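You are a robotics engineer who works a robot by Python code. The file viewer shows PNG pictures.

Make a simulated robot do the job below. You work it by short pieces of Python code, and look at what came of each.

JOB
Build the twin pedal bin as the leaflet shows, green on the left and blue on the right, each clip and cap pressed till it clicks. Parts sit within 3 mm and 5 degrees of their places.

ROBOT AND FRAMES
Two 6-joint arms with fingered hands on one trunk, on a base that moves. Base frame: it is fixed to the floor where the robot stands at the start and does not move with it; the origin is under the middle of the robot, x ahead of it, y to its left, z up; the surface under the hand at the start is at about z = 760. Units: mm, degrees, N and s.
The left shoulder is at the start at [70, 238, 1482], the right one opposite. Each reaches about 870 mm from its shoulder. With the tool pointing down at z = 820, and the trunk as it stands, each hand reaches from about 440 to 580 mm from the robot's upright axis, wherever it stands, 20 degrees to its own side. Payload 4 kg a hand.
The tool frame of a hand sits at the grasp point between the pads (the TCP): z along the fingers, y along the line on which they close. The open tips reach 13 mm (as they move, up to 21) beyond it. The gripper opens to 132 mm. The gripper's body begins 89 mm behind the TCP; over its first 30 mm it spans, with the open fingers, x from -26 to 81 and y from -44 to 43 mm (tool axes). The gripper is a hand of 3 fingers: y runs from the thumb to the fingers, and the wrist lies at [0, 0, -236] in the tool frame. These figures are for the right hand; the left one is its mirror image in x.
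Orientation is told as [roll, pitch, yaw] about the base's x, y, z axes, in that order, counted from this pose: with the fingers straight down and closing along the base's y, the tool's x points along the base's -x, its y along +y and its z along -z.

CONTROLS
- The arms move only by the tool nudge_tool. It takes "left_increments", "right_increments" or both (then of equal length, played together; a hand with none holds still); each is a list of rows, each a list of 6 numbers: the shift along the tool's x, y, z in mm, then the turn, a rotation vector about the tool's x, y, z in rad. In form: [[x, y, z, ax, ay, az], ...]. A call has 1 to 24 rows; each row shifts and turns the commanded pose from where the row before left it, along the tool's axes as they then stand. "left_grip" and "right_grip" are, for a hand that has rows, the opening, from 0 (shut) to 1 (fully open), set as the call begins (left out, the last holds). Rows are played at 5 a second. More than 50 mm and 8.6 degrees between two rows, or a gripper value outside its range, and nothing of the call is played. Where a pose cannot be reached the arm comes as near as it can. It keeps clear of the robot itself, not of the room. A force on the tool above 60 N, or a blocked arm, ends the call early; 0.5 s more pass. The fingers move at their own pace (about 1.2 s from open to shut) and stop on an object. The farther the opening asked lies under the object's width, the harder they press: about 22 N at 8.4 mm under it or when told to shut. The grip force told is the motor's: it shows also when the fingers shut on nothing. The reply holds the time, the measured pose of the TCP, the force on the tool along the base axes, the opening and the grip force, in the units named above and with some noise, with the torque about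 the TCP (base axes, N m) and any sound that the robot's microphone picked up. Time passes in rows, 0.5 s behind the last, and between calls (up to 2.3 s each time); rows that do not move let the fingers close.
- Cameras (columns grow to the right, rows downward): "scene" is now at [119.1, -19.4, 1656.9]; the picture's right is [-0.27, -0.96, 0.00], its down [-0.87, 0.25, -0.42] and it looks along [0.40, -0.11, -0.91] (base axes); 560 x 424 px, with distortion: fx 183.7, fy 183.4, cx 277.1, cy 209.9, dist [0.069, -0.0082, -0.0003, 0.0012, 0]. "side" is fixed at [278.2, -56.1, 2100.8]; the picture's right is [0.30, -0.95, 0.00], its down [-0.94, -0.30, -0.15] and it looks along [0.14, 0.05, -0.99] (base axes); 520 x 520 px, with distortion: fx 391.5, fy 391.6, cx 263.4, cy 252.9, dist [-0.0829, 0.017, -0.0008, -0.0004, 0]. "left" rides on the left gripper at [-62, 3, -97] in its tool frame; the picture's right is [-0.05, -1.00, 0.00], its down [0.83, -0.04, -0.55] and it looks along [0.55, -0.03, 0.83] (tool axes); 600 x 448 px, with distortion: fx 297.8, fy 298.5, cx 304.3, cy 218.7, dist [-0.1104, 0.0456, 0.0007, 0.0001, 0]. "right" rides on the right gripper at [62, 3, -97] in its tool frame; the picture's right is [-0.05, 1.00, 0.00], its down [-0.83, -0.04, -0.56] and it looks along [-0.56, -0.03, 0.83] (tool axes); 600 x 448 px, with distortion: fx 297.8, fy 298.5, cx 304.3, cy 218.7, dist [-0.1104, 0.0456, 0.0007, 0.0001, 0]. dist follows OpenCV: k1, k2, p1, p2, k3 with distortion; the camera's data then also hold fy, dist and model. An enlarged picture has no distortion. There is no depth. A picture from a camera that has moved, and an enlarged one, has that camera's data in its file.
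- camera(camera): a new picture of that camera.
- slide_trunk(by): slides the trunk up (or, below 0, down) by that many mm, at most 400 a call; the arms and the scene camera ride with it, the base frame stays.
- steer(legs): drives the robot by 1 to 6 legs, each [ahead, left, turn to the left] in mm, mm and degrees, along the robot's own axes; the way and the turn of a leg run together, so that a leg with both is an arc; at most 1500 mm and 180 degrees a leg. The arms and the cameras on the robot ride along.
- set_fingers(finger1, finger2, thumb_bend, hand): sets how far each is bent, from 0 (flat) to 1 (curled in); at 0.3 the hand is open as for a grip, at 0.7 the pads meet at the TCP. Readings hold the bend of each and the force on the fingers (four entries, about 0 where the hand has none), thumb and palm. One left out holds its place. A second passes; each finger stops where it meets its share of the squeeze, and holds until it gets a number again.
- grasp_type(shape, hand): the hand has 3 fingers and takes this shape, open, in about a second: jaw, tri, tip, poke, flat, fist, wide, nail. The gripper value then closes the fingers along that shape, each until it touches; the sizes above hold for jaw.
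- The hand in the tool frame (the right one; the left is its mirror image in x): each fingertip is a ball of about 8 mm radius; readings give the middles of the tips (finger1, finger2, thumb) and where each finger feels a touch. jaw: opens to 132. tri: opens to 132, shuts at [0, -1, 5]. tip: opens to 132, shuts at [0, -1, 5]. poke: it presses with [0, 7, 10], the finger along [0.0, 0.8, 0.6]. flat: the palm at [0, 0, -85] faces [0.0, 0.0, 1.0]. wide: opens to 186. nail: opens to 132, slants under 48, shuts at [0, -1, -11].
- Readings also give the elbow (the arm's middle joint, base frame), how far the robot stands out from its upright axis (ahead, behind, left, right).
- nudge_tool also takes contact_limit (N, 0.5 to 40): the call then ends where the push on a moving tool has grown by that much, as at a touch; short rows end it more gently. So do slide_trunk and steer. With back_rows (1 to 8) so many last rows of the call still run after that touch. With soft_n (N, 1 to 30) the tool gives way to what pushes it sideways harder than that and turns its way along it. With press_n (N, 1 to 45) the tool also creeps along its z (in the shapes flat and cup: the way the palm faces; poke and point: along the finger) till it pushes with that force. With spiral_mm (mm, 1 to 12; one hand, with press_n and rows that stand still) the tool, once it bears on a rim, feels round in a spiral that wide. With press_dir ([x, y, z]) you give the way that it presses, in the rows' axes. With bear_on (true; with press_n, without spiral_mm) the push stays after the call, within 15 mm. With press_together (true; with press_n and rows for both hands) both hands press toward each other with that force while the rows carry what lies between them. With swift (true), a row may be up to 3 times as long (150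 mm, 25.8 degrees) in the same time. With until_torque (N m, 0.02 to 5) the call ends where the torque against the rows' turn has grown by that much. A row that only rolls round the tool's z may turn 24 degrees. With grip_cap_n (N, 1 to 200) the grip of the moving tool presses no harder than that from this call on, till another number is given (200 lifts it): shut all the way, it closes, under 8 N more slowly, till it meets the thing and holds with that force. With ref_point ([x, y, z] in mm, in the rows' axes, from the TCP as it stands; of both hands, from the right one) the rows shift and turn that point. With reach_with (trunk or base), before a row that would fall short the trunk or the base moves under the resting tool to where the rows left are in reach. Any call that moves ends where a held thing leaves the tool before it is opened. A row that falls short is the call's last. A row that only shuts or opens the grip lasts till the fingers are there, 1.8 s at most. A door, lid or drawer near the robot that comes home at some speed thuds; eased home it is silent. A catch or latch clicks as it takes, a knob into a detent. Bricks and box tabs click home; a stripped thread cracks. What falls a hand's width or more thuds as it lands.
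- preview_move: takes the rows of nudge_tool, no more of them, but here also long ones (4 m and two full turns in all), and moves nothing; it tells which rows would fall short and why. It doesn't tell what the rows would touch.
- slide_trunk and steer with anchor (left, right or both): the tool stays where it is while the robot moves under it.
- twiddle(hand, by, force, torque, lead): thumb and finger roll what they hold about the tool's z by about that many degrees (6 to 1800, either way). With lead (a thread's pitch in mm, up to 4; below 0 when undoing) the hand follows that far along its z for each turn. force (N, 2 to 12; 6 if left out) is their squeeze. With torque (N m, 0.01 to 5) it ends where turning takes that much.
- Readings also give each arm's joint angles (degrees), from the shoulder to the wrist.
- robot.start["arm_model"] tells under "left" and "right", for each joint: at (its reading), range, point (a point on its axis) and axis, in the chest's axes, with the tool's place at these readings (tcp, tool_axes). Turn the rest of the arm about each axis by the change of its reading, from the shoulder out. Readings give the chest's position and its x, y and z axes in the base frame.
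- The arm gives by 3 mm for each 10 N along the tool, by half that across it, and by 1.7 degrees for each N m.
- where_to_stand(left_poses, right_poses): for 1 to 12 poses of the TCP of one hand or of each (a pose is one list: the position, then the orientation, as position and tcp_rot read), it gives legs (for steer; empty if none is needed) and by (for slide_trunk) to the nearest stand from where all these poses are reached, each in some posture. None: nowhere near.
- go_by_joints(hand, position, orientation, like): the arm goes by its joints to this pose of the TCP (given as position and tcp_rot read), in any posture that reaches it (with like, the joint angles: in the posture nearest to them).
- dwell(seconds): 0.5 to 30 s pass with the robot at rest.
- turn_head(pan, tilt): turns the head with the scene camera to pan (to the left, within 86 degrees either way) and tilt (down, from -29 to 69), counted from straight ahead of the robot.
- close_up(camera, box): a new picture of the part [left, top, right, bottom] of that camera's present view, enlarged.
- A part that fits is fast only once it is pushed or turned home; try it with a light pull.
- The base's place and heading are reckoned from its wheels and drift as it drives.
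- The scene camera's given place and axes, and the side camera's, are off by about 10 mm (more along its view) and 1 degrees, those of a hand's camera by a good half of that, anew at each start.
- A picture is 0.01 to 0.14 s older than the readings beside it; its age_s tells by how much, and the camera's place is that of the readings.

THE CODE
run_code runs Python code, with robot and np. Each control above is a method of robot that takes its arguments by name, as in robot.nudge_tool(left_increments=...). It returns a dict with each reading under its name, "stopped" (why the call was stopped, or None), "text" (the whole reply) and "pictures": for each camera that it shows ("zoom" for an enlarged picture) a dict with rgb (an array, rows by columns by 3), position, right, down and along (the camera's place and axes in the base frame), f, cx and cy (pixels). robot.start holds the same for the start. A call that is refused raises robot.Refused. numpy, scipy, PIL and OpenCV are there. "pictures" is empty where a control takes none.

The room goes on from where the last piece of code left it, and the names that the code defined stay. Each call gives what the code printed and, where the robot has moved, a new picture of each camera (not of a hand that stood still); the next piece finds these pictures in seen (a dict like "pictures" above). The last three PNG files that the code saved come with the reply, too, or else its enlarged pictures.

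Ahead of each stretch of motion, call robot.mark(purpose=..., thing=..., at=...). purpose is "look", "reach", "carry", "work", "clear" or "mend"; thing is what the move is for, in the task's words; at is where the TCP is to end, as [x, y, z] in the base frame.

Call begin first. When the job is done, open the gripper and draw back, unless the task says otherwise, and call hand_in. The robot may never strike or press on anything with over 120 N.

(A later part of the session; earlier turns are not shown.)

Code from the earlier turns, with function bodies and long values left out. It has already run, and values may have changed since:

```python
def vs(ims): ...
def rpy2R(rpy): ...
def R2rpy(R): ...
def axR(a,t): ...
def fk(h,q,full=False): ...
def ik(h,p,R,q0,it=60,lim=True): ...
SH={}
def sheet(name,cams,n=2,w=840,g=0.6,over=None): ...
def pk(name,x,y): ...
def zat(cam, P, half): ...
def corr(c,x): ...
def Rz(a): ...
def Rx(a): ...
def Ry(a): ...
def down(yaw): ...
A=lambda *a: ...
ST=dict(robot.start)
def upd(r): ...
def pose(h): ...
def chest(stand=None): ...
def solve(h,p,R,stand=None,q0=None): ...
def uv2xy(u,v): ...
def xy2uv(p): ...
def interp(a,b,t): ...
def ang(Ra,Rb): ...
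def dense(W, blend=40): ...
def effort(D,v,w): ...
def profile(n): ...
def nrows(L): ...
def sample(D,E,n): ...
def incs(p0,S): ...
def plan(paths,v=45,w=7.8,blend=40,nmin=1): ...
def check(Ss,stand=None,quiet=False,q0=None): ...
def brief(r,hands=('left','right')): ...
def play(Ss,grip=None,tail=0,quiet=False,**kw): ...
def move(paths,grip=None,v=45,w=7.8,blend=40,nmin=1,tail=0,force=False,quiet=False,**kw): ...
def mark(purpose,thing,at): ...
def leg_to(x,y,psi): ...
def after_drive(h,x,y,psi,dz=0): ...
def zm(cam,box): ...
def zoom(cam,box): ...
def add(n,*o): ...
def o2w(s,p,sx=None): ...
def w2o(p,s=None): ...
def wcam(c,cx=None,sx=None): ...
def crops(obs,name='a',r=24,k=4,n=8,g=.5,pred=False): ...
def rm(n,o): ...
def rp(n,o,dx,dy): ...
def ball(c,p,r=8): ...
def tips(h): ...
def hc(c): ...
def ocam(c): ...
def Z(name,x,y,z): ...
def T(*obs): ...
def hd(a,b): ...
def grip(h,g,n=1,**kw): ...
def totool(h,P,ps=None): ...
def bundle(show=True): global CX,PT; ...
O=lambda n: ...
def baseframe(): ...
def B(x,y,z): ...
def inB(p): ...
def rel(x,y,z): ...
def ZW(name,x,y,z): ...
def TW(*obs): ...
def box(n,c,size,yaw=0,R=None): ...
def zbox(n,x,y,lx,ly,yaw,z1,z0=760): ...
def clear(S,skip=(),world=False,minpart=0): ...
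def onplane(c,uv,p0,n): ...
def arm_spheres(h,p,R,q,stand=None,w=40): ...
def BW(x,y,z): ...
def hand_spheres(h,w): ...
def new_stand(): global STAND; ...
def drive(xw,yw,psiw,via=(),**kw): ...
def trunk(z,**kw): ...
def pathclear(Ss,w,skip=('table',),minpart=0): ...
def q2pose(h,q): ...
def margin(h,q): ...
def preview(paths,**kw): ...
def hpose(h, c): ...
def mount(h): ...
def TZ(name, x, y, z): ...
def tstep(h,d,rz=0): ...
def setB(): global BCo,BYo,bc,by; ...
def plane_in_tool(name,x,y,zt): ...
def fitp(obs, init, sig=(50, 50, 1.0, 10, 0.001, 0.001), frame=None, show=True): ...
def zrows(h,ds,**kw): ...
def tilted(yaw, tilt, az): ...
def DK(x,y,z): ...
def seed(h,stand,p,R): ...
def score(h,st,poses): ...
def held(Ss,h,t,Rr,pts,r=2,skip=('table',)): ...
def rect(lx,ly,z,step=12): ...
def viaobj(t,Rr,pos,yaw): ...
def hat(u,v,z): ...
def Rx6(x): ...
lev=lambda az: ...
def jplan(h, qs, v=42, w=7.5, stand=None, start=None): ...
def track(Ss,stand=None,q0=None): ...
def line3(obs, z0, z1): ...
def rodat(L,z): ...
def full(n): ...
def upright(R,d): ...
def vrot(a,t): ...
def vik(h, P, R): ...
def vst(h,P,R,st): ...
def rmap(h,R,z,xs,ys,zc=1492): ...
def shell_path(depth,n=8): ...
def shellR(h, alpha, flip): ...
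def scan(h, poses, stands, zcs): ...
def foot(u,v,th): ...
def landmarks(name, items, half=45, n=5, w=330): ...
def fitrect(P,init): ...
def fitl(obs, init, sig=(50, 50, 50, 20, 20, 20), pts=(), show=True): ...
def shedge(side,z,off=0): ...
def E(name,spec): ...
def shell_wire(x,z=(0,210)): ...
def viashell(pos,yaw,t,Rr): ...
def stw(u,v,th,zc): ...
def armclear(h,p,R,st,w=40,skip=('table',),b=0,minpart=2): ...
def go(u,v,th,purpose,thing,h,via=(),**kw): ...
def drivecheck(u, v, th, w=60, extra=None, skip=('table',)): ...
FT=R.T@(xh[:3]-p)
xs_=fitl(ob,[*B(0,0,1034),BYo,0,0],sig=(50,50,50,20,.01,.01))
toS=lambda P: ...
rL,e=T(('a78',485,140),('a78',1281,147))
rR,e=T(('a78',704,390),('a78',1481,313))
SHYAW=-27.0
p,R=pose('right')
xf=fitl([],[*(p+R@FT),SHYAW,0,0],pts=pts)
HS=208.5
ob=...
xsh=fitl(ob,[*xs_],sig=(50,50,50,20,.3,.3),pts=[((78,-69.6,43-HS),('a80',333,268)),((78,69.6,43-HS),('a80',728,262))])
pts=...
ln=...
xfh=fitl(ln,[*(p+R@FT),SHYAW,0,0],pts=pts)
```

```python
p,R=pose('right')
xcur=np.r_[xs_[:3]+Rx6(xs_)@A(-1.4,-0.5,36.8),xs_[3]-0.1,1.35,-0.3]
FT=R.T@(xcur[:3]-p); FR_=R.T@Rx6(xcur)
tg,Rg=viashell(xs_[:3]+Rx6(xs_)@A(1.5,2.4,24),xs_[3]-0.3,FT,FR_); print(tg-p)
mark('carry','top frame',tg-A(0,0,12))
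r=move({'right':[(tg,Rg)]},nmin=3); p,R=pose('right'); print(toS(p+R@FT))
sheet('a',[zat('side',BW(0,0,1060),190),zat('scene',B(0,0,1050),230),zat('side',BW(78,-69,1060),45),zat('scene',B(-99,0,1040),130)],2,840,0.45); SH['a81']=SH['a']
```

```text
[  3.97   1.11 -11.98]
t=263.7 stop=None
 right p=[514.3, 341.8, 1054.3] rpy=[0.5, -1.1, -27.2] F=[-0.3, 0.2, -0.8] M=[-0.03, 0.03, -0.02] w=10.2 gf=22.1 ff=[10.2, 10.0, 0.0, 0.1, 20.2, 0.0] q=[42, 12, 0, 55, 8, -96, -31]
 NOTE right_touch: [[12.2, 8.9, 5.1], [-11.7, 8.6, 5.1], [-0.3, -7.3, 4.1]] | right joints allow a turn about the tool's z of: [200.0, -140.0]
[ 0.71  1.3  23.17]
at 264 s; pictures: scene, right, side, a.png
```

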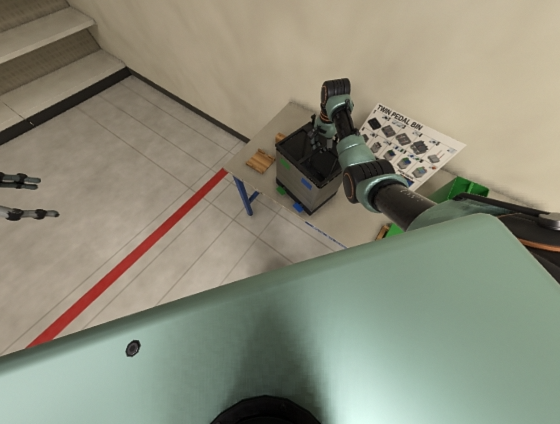

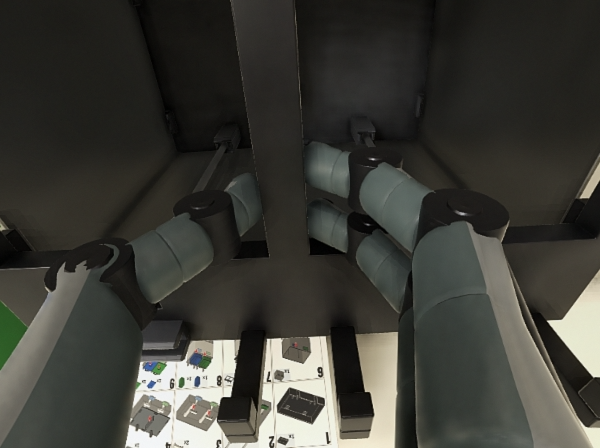

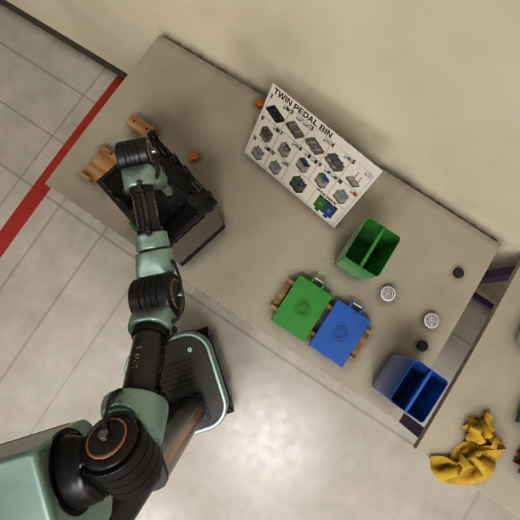

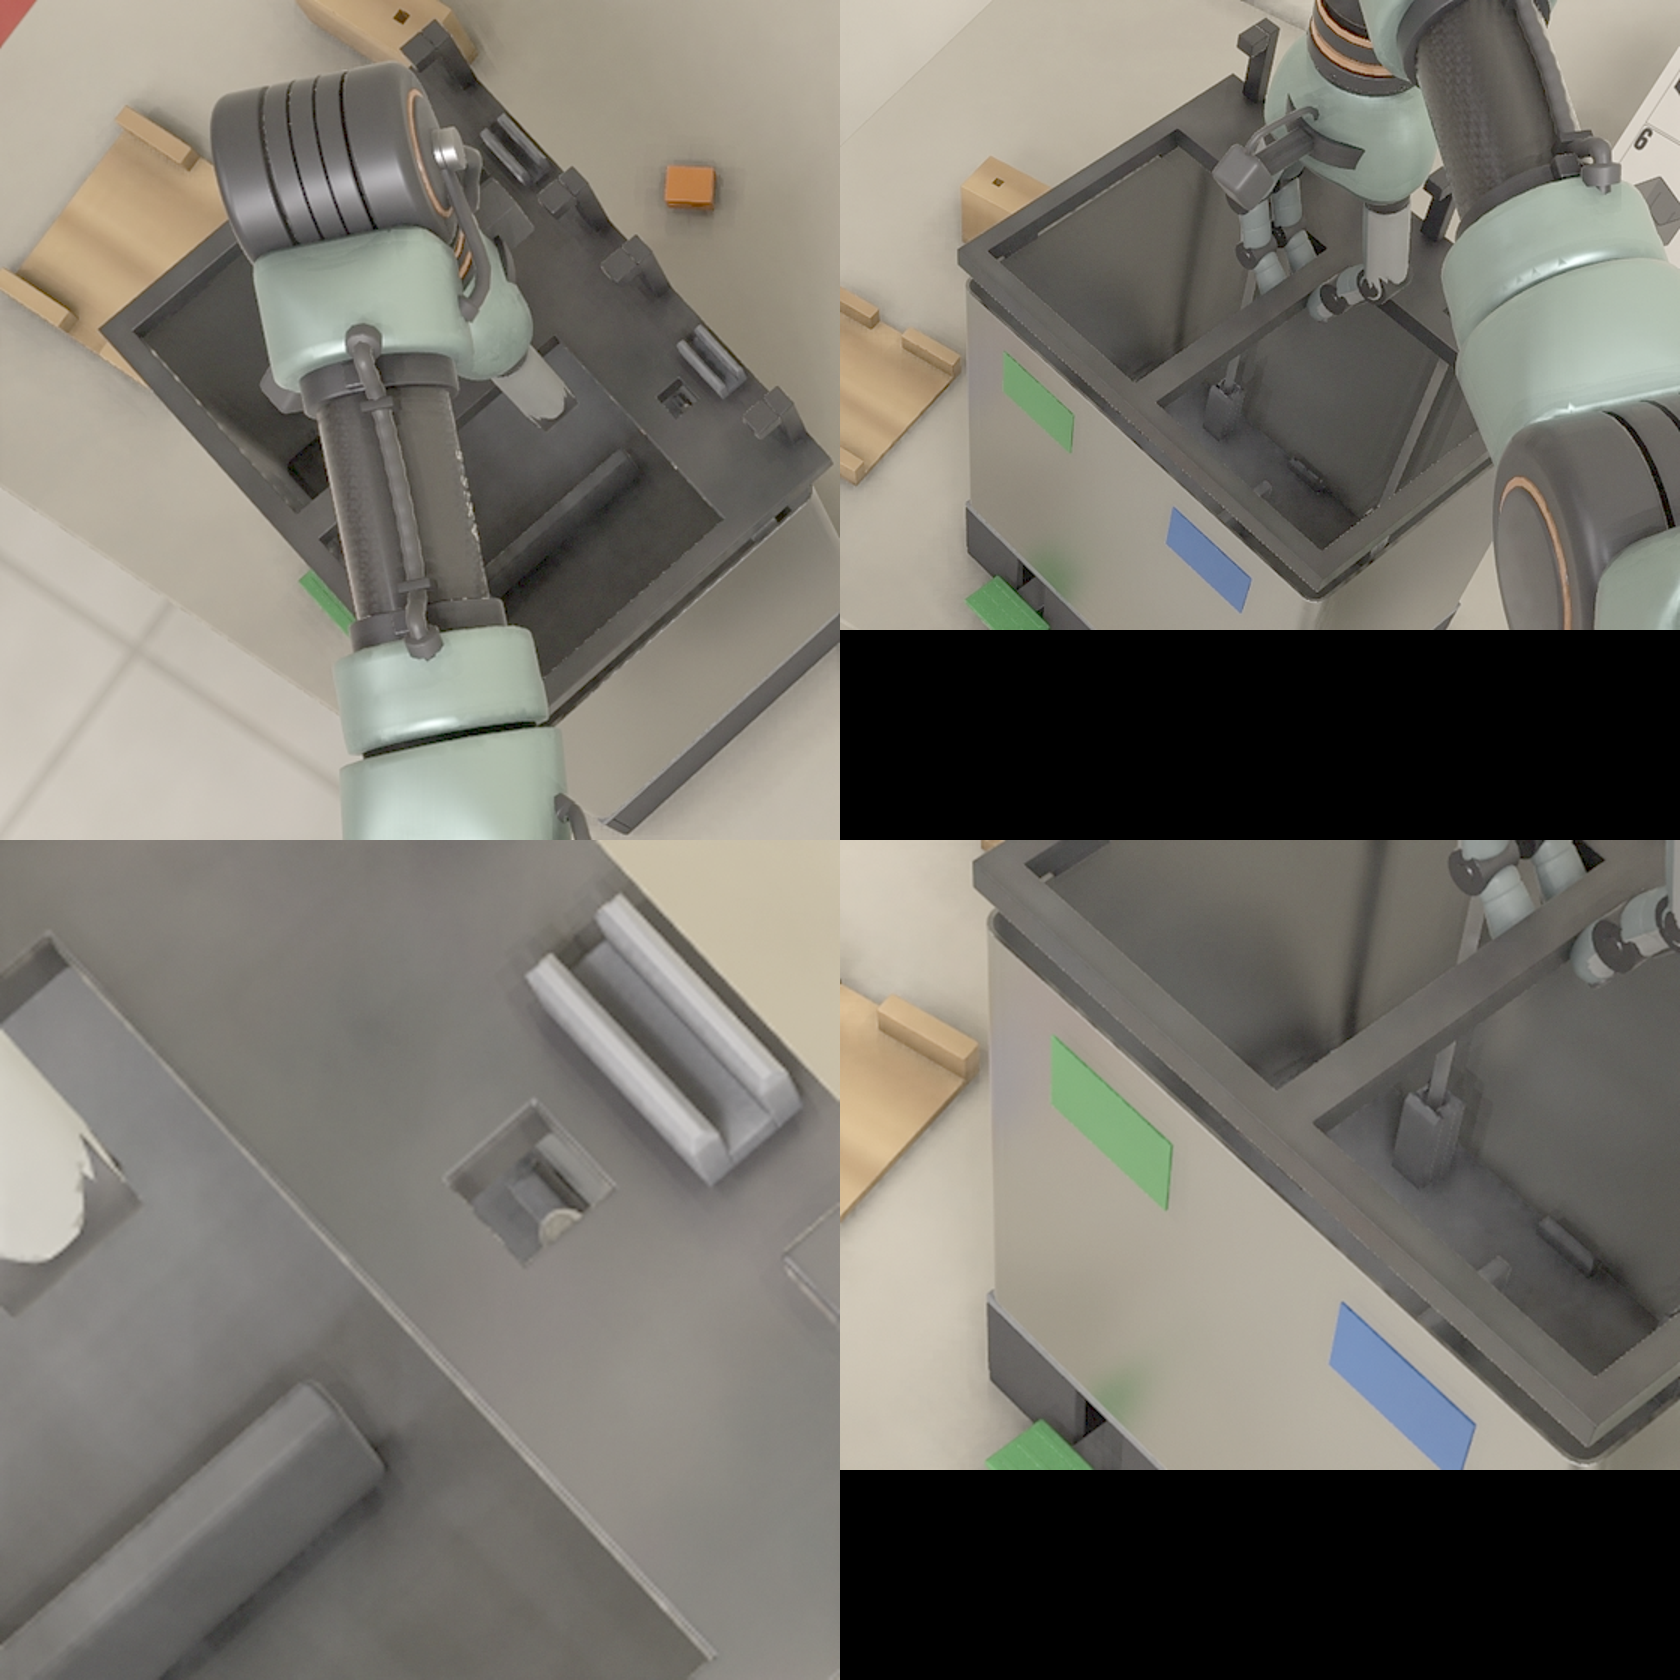

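```python
pts=[((-99,139.4,0),('a81',99,328)),((111.2,-139.4,0),('a81',833,463)),((-87.6,128,0),('a81',132,330)),((55.5,-128,0),('a81',723,519)),((55.5,-8,0),('a81',556,338)),((78.5,-69.5,0),('a81',677,399)),
((55.5,-8,0),('a81',49,932)),((55.5,-128,0),('a81',717,1658)),((78.5,-69.5,0),('a81',529,1184)),
((-99,139.4,0),('a81',958,251)),((-99,-139.4,0),('a81',1321,579)),((111.2,139.4,0),('a81',1232,75)),((-87.6,128,0),('a81',988,252)),((55.5,128,0),('a81',1176,130)),((-87.6,8,0),('a81',1135,382)),((-87.6,-8,0),('a81',1155,401)),((-87.6,-128,0),('a81',1322,550)),
((-99,139.4,0),('a81',973,860)),((-99,-139.4,0),('a81',1593,1420)),((-87.6,8,0),('a81',1277,1088)),((-87.6,-8,0),('a81',1310,1119)),((-87.6,-128,0),('a81',1593,1374))]
xf=fitl([],[*(p+R@FT),SHYAW,0,0],pts=pts); print('frame in shell',toS(xf[:3]),xf[3]-xs_[3])
for nm,Y,rod in (('L',69.5,rL),('R',-69.5,rR)): print(nm,'rod - hole',toS(rod)-toS(xf[:3]+Rx6(xf)@A(78.5,Y,-12)))
```

```text
fit [ 483.53  358.02 1058.99  -27.36    0.66   -0.36] +- [0.31 0.18 0.54 0.08 0.18 0.15] 
 res [1.1, -0.4, 0.7, -2.3, 1.5, 0.1, -0.9, -0.2, 0.6, -1.0, 0.5, -0.0, -0.8, -0.1, -1.1, -1.2, 0.3, -0.2, 0.8, -0.4, 0.7, 0.5, -0.6, 0.6, 0.3, -0.7, -0.2, 0.6, -0.5, 0.1, -0.2, 0.5, -0.1, 0.1, -0.2, 0.1, -0.4, 1.3, -0.5, -0.2, -0.5, 0.7, -0.1, 1.0]
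frame in shell [ 0.49  3.26 23.18] -0.07826487940825899
L rod - hole [ 2.81  2.44 -0.98]
R rod - hole [ 0.06 -1.78 -2.44]
at 264 s; pictures: none, as the robot has not moved
```

```python
r=trunk(ST['chest position'][2]-14,contact_limit=5); brief(r,['right']); p,R=pose('right'); print(toS(p+R@FT))
sheet('a',[zat('side',BW(0,0,1060),190),zat('scene',B(0,0,1050),230),zat('side',BW(78,-69,1060),45),zat('scene',B(-99,0,1040),130)],2,840,0.45); SH['a82']=SH['a']
```

```text
chest [-190.6, 228.0, 1480.2] the force on the tool changed by as much as was asked; the commanded pose is now the measured one
t=265.2 stop=the force on the tool changed by as much as was asked; the commanded pose is now the measured one
 right p=[514.2, 342.9, 1047.3] rpy=[0.6, -1.2, -27.2] F=[-0.8, -1.2, 0.3] M=[0.02, 0.02, 0.02] w=10.4 gf=21.8 ff=[10.1, 10.0, 0.1, 0.1, 21.3, 0.0] q=[43, 12, 0, 55, 8, -97, -31]
 NOTE right_touch: [[11.5, 9.2, 5.0], [-12.4, 8.9, 5.9], [-0.2, -6.5, 4.1]]
[ 0.11  2.22 16.11]
at 265 s; pictures: scene, right, left, side, a.png
```

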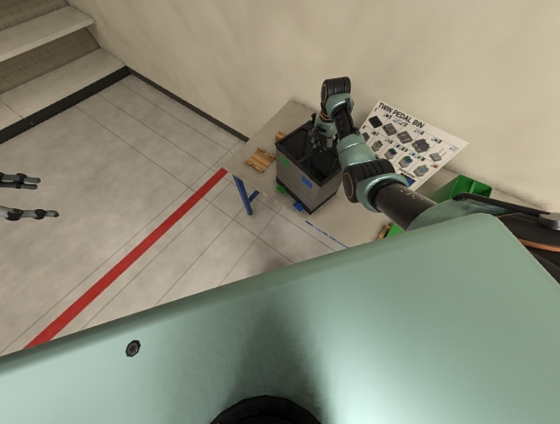

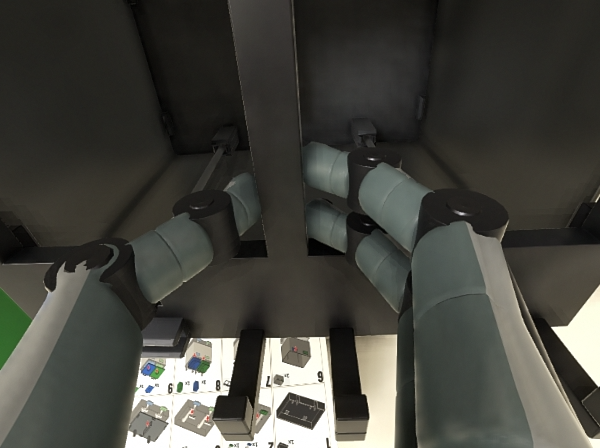

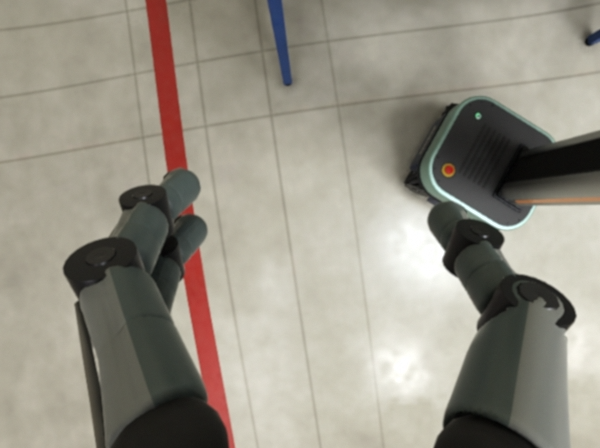

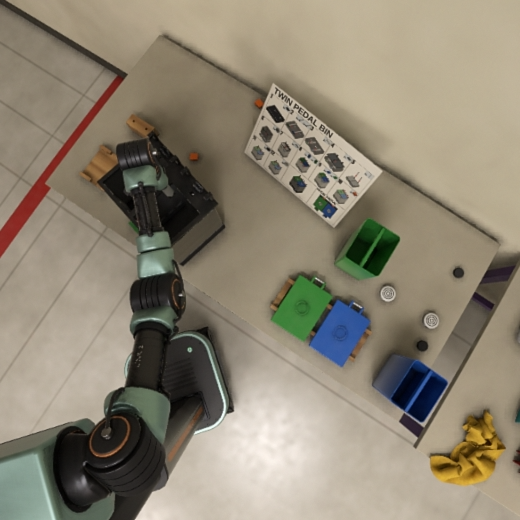

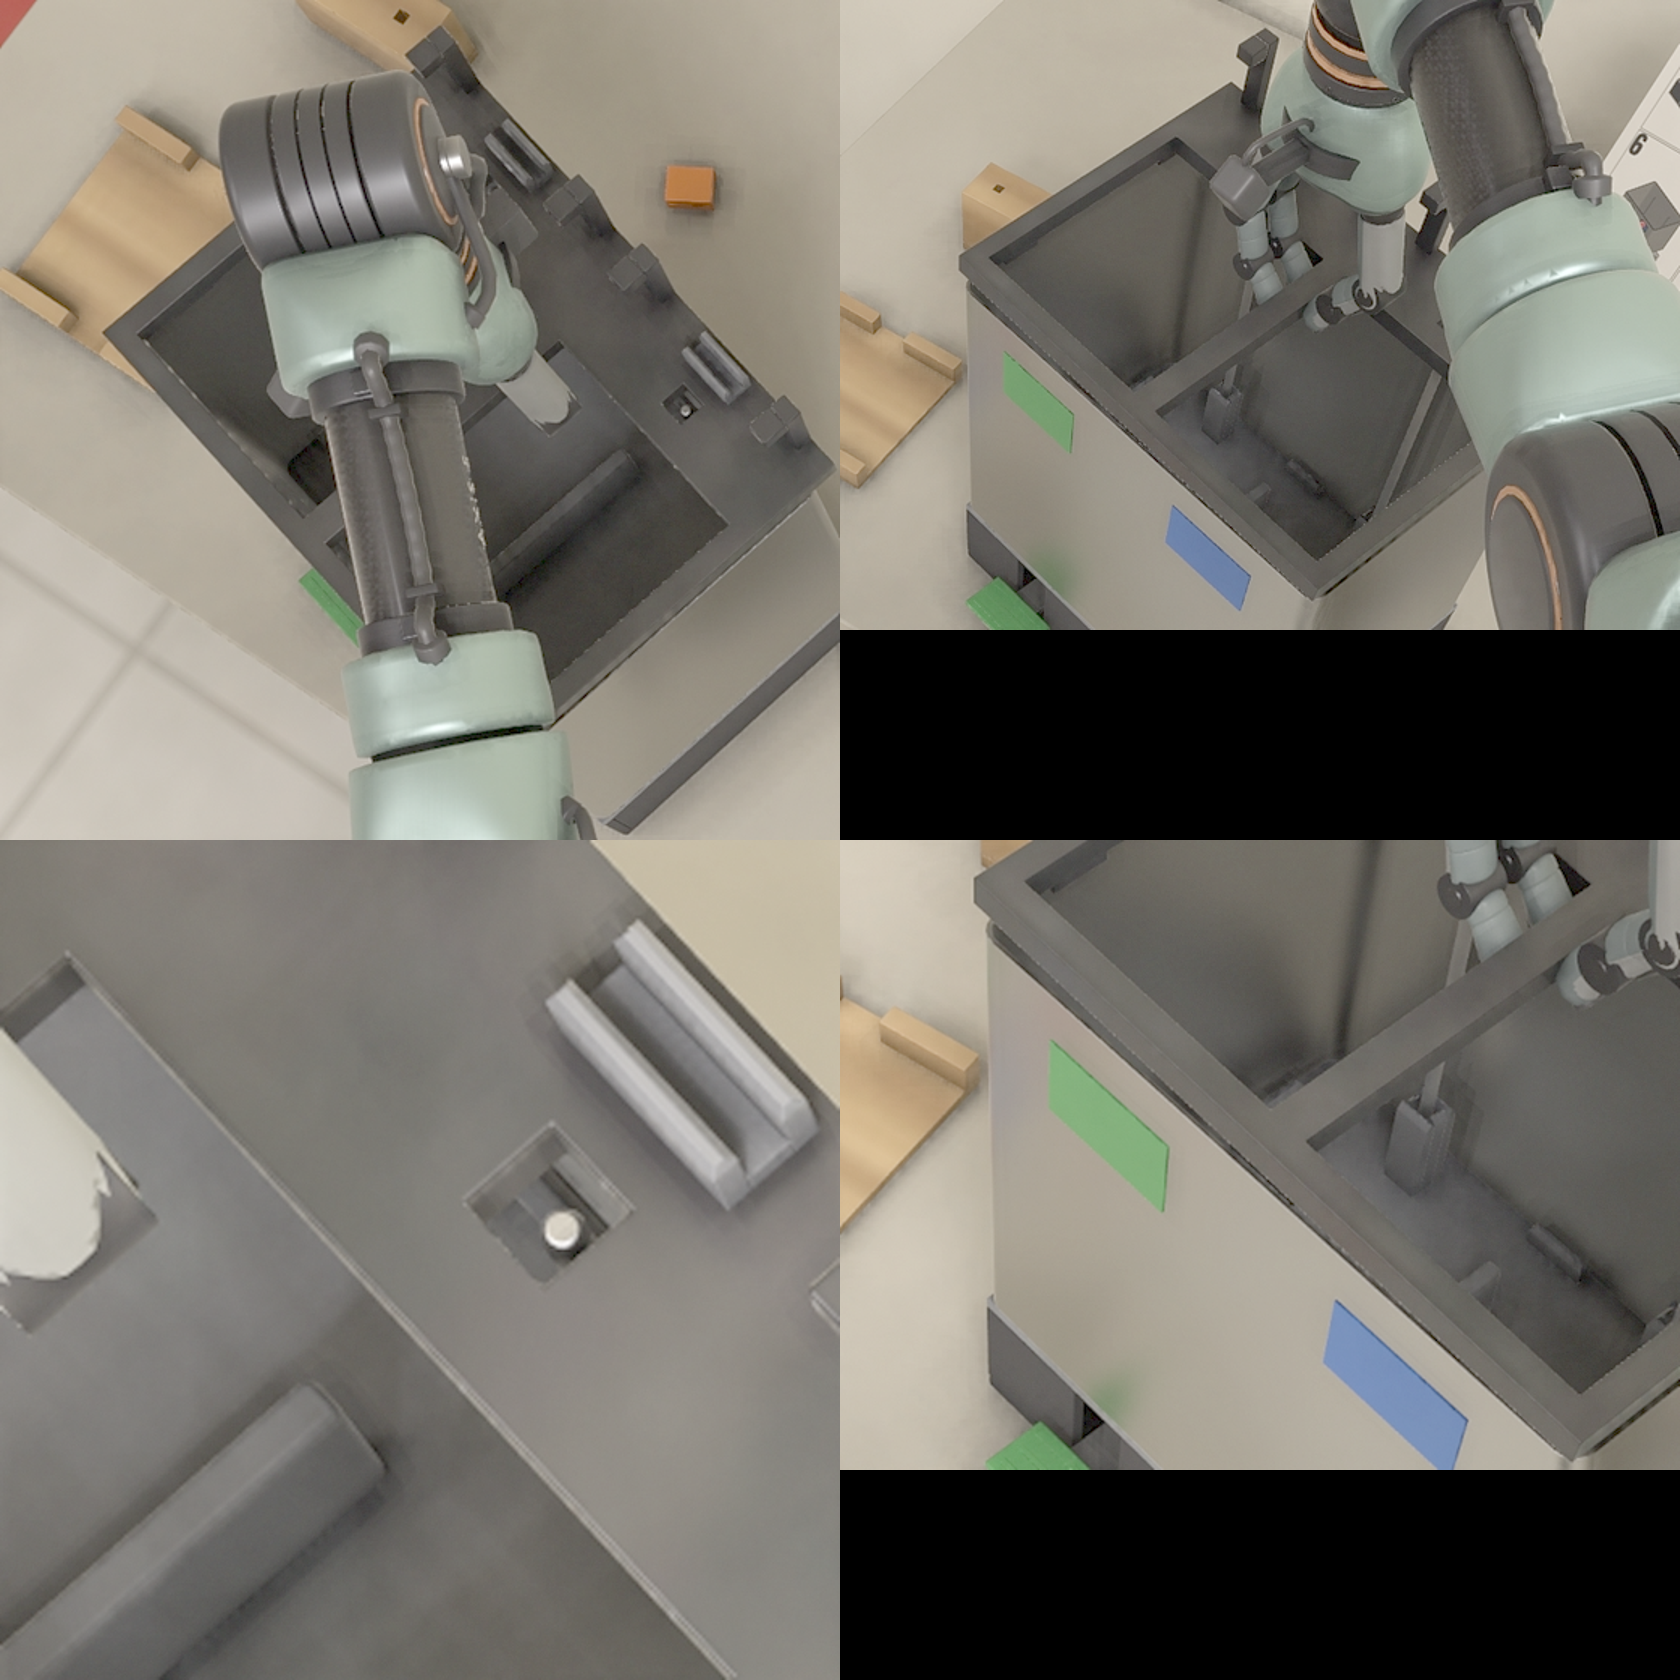

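```python
p,R=pose('right'); d=Rz(SHYAW)@A(0,-2.4,0)
mark('carry','top frame',p+d-A(0,0,6))
r=play({'right':[(p+d*0.5,R),(p+d-A(0,0,1),R),(p+d-A(0,0,3),R),(p+d-A(0,0,5),R),(p+d-A(0,0,6.5),R)]},contact_limit=9,tail=1); p,R=pose('right'); print(toS(p+R@FT))
sheet('a',[zat('side',BW(0,0,1060),190),zat('scene',B(0,0,1050),230),zat('side',BW(78,-69,1060),45),zat('scene',B(-99,0,1040),130)],2,840,0.45); SH['a83']=SH['a']
```

```text
t=266.5 stop=None
 right p=[513.3, 341.3, 1043.6] rpy=[0.6, -1.3, -27.3] F=[0.0, -0.4, 4.0] M=[-0.04, 0.02, 0.0] w=10.4 gf=21.5 ff=[10.5, 10.4, 0.1, 0.0, 21.4, 0.0] q=[42, 12, 0, 55, 8, -96, -31]
 NOTE right_touch: [[12.5, 9.6, 5.2], [-11.6, 8.8, 4.7], [0.6, -7.0, 4.2]] | right joints allow a turn about the tool's z of: [200.0, -140.0]
[ 0.03  0.45 12.35]
at 267 s; pictures: scene, right, side, a.png
```

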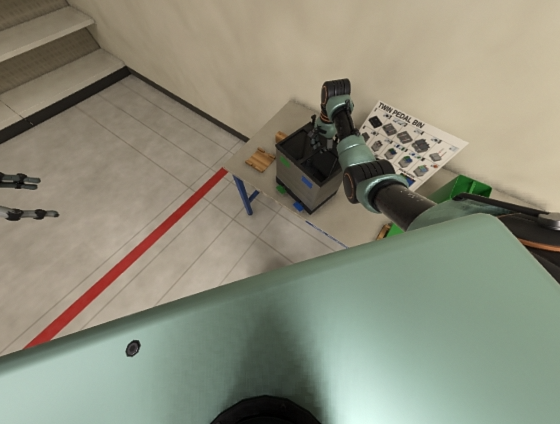

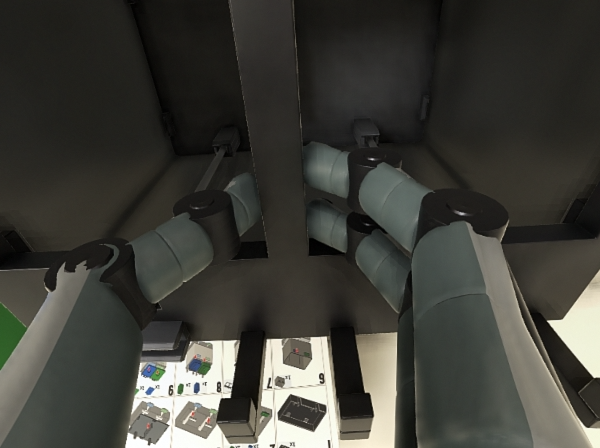

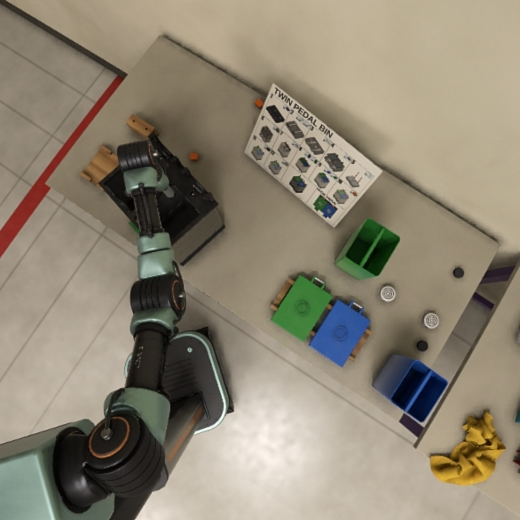

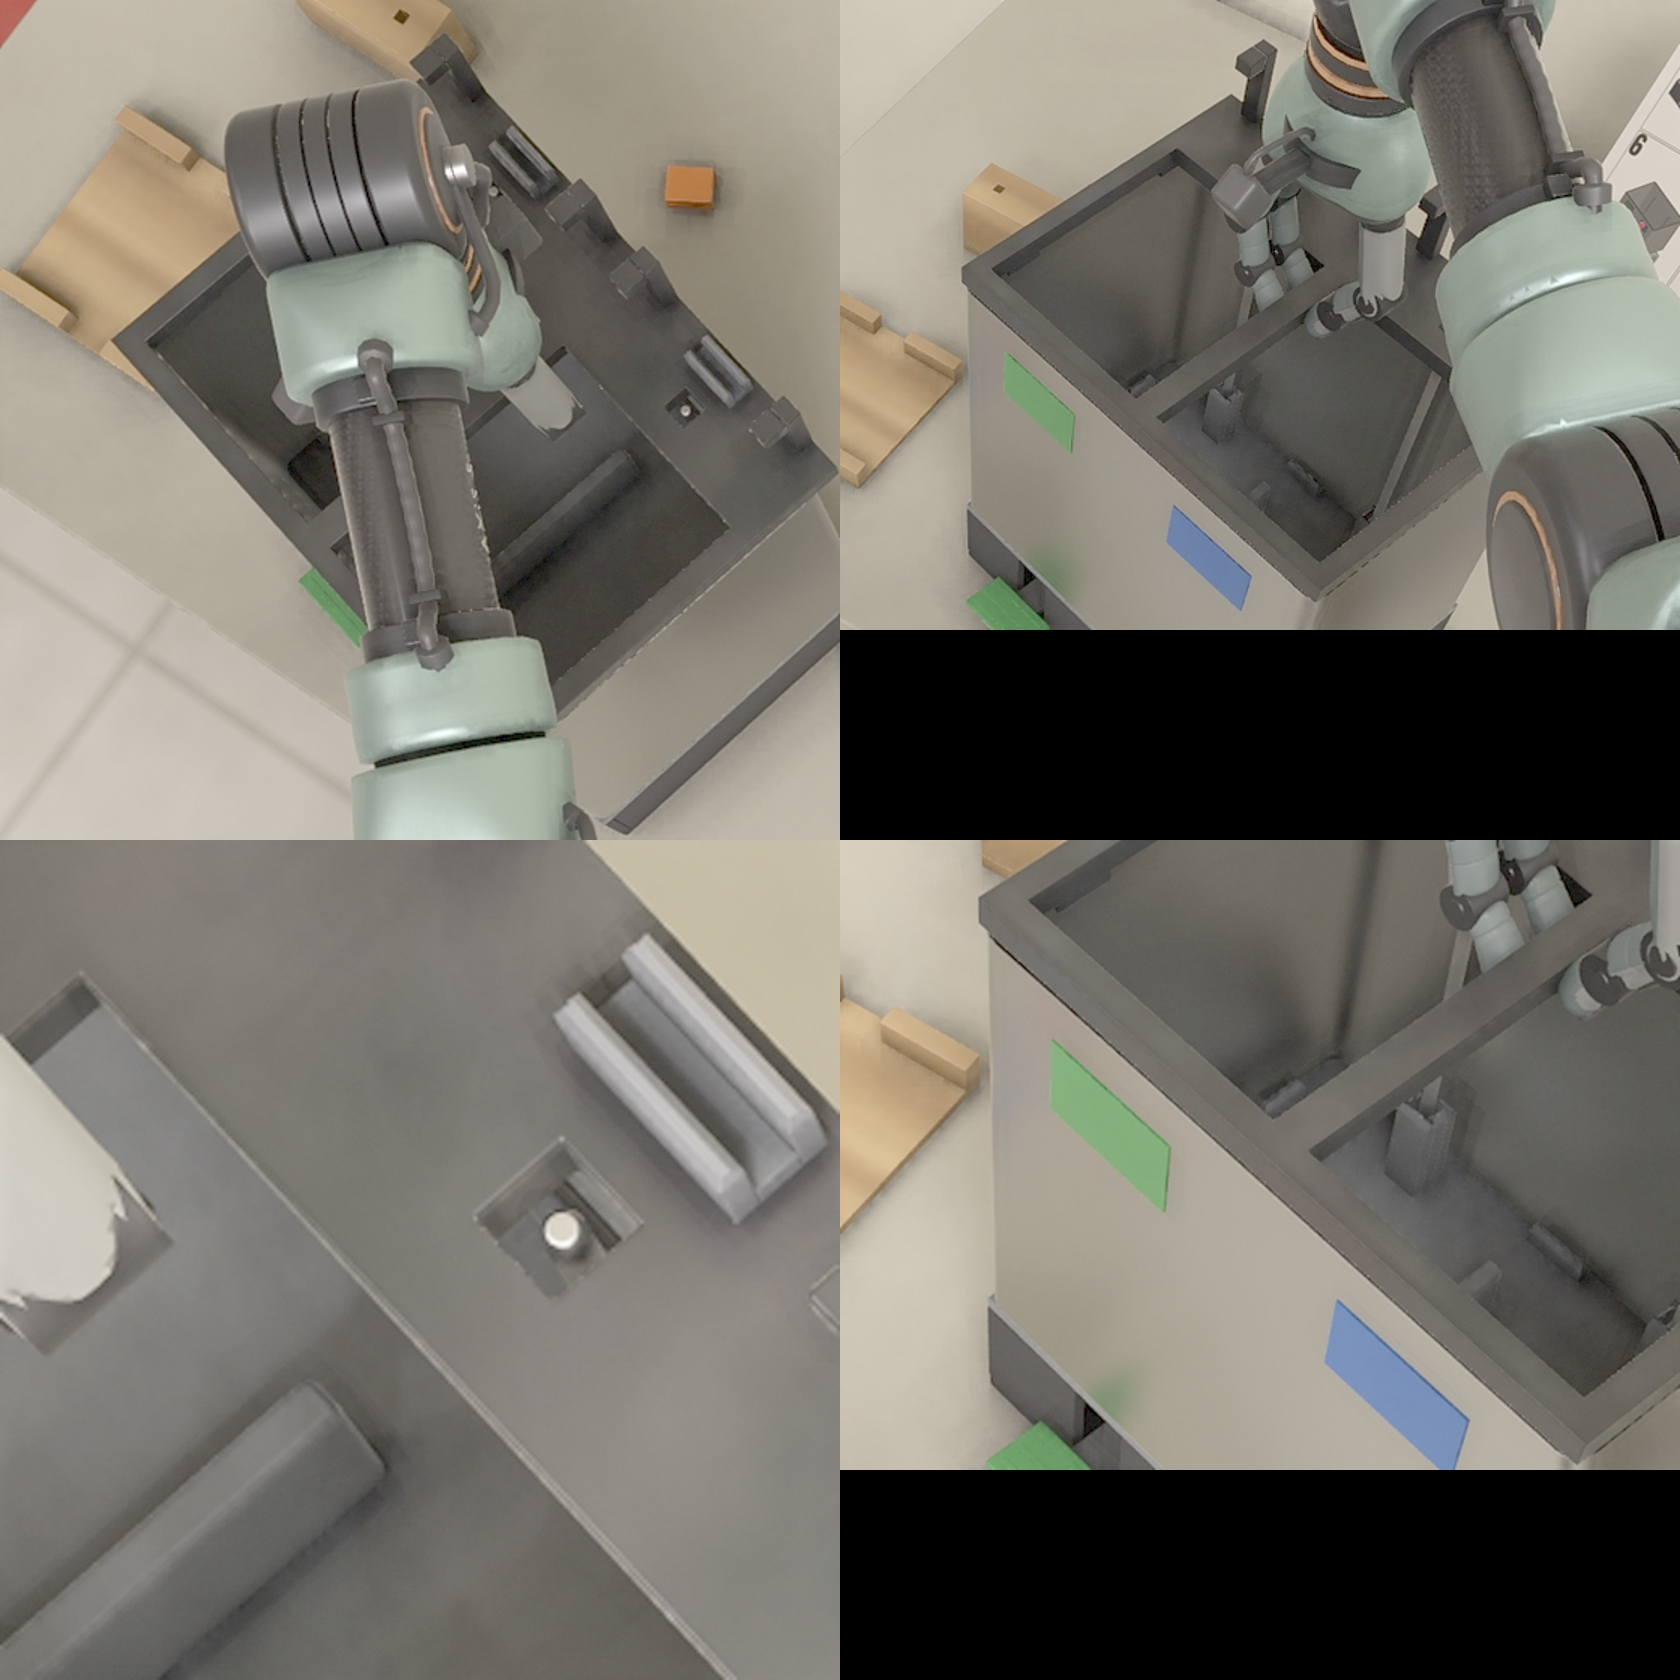

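```python
import inspect
p,R=pose('right')
mark('work','top frame',p+A(0,0,-3))
r=zrows('right',[-1.5,-1.5,0,0])
brief(r,['right'])
```

```text
right z 1041.1 F [-0.5, -0.7, 5.8] w 10.4 ['right_mean force: [0.02, -0.04, 6.04]', 'heard: snap, snap']
t=267.4 stop=None
 right p=[512.4, 341.3, 1041.1] rpy=[0.6, -1.4, -27.2] F=[-0.5, -0.7, 5.8] M=[-0.04, 0.0, -0.01] w=10.4 gf=22.0 ff=[10.6, 10.5, 0.0, 0.0, 21.7, 0.0] q=[42, 12, 0, 54, 8, -96, -31]
 NOTE left_mean force: [0.09, -0.22, 0.09] | right_mean force: [0.02, -0.04, 6.04] | right_touch: [[12.3, 9.1, 4.6], [-12.1, 9.1, 4.7], [0.1, -7.1, 3.9]] | right joints allow a turn about the tool's z of: [200.0, -140.0] | heard: snap, snap
at 267 s; pictures: scene, side
```

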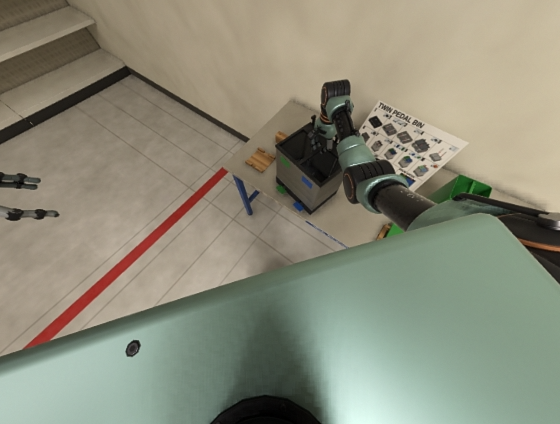

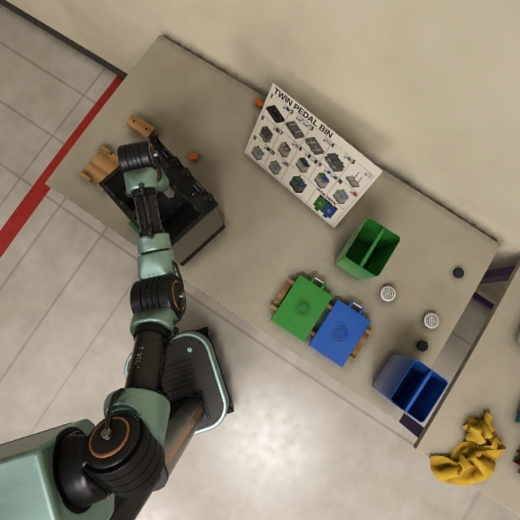

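```python
S2o=lambda m: xs_[:3]+Rx6(xs_)@np.array(m,float)
cams=[zat('scene',S2o((-99,100,0)),70),zat('scene',S2o((-99,-100,0)),70),zat('scene',S2o((0,-139,0)),120),zat('left',S2o((-50,130,0)),130)]
sheet('a',cams,2,800,0.5); SH['a84']=SH['a']
```

```text
Traceback (most recent call last):
  File "code172", line 2, in <module>
    cams=[zat('scene',S2o((-99,100,0)),70),zat('scene',S2o((-99,-100,0)),70),zat('scene',S2o((0,-139,0)),120),zat('left',S2o((-50,130,0)),130)]
                                                                                                              ~~~^^^^^^^^^^^^^^^^^^^^^^^^^^^^^
  File "code8", line 36, in zat
    z=zoom(cam,[int(round(b)) for b in box]); z['cam']=cam
  File "code18", line 10, in zoom
    z=robot.close_up(camera=cam,box=box)['pictures']['zoom']; z['cam']=cam; z['stand']=STAND
      ~~~~~~~~~~~~~~^^^^^^^^^^^^^^^^^^^^
Refused: 909 is not a number from 0 to 600
at 267 s; pictures: 842_zoom.png, 844_zoom.png, 846_zoom.png
```

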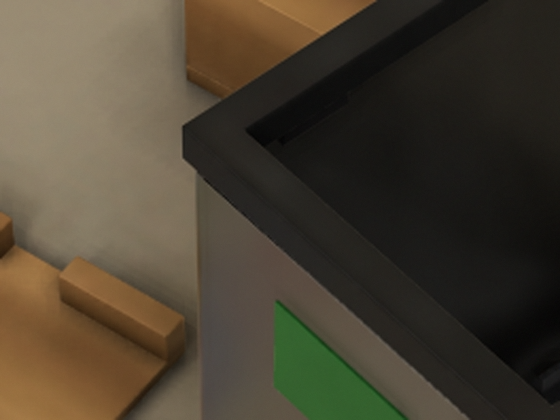

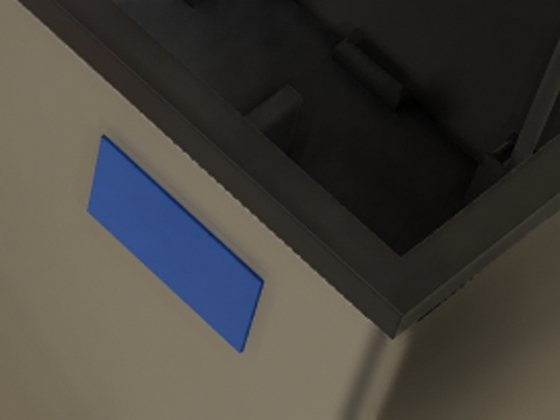

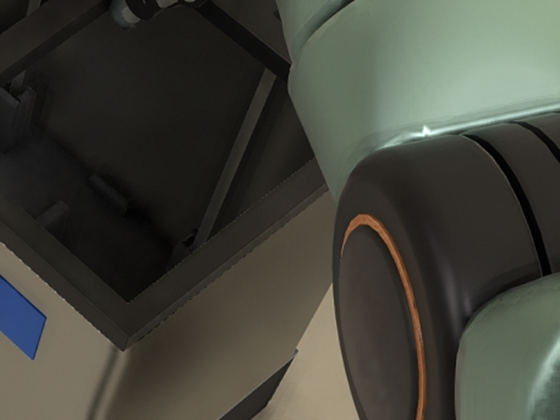

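```python
p,R=pose('right')
mark('work','top frame',p+A(0,0,4))
r=zrows('right',[2,2,0,0])
brief(r,['right'])
```

```text
right z 1041.5 F [0.4, 0.4, 0.0] w 10.4 ['right_mean force: [-1.02, -0.35, 0.15]']
t=268.3 stop=None
 right p=[512.4, 341.3, 1041.5] rpy=[0.5, -1.2, -27.1] F=[0.4, 0.4, 0.0] M=[-0.02, 0.03, 0.02] w=10.4 gf=22.2 ff=[10.3, 10.3, 0.1, 0.0, 20.9, 0.0] q=[42, 12, 0, 55, 8, -96, -31]
 NOTE left_mean force: [-0.52, -0.21, -0.16] | right_mean force: [-1.02, -0.35, 0.15] | right_touch: [[11.7, 8.9, 5.0], [-12.7, 8.5, 4.4], [-0.3, -6.0, 3.9]] | right joints allow a turn about the tool's z of: [200.0, -140.0]
at 268 s; pictures: scene, side
```

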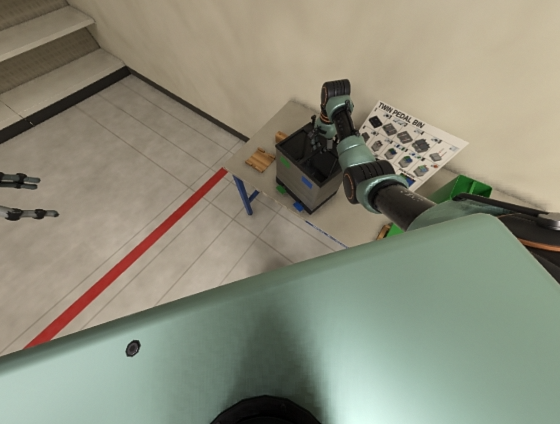

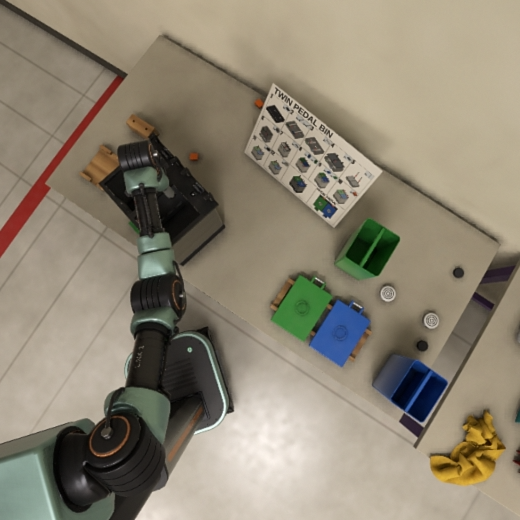

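```python
r=zrows('right',[2,1.5,0,0])
brief(r,['right'])
```

```text
right z 1041.6 F [-0.2, 2.2, -6.8] w 9.9 ['right_mean force: [0.86, 1.76, -6.18]']
t=269.2 stop=None
 right p=[512.4, 341.0, 1041.6] rpy=[0.5, -1.1, -27.1] F=[-0.2, 2.2, -6.8] M=[-0.01, -0.01, -0.04] w=9.9 gf=21.8 ff=[10.6, 10.5, 0.0, 0.0, 18.8, 0.0] q=[42, 12, 0, 56, 8, -97, -31]
 NOTE left_mean force: [0.36, -0.4, 0.0] | right_mean force: [0.86, 1.76, -6.18] | right_touch: [[12.0, 8.9, 5.7], [-11.4, 8.8, 4.4], [-0.6, -7.1, 4.0]] | right joints allow a turn about the tool's z of: [200.0, -140.0]
at 269 s; pictures: scene, side
```

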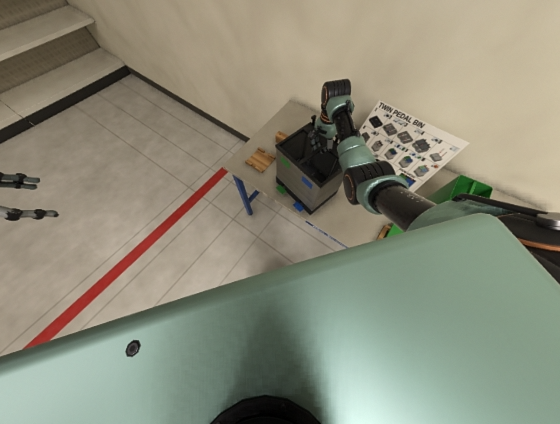

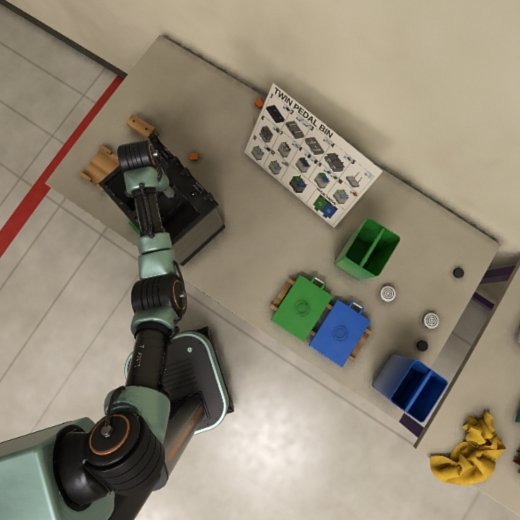

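```python
import os,glob
print(sorted(glob.glob('*.png'))[:60])
print([k for k in SH])
z1=zm('side',[245,130,315,200]); z2=zm('side',[290,160,360,230]); z3=zm('side',[330,210,410,290]); z4=zm('side',[370,345,450,425])
sheet('a',[z1,z2,z3,z4],2,760,0.7); SH['a84']=SH['a']
```

```text
['a.png', 'b.png', 'c.png']
['a', 'b', 'a0', 'b0', 'a1', 'b1', 'a2', 'b2', 'a3', 'a4', 'a5', 'a6', 'a7', 'a8', 'a9', 'a10', 'a11', 'a12', 'b13', 'a13', 'a14', 'a15', 'a16', 'b16', 'a17', 'b17', 'a18', 'b18', 'a19', 'a20', 'b21', 'a21', 'b22', 'a23', 'a24', 'a25', 'a26', 'a27', 'a28', 'a29', 'a30', 'b31', 'a32', 'a33', 'b33', 'a34', 'a35', 'a36', 'b36', 'a37', 'a38', 'a39', 'a40', 'a41', 'a42', 'a43', 'a44', 'a45', 'a46', 'a47', 'a48', 'a49', 'a50', 'a51', 'a52', 'a53', 'a54', 'a55', 'a56', 'a57', 'a58', 'a59', 'b59', 'a60', 'a61', 'a62', 'a63', 'a64', 'b64', 'a65', 'a66', 'a67', 'a68', 'a69', 'a70', 'a71', 'a72', 'a73', 'a74', 'a75', 'a76', 'a77', 'b77', 'a78', 'a79', 'a80', 'a81', 'a82', 'a83']
at 269 s; pictures: a.png
```

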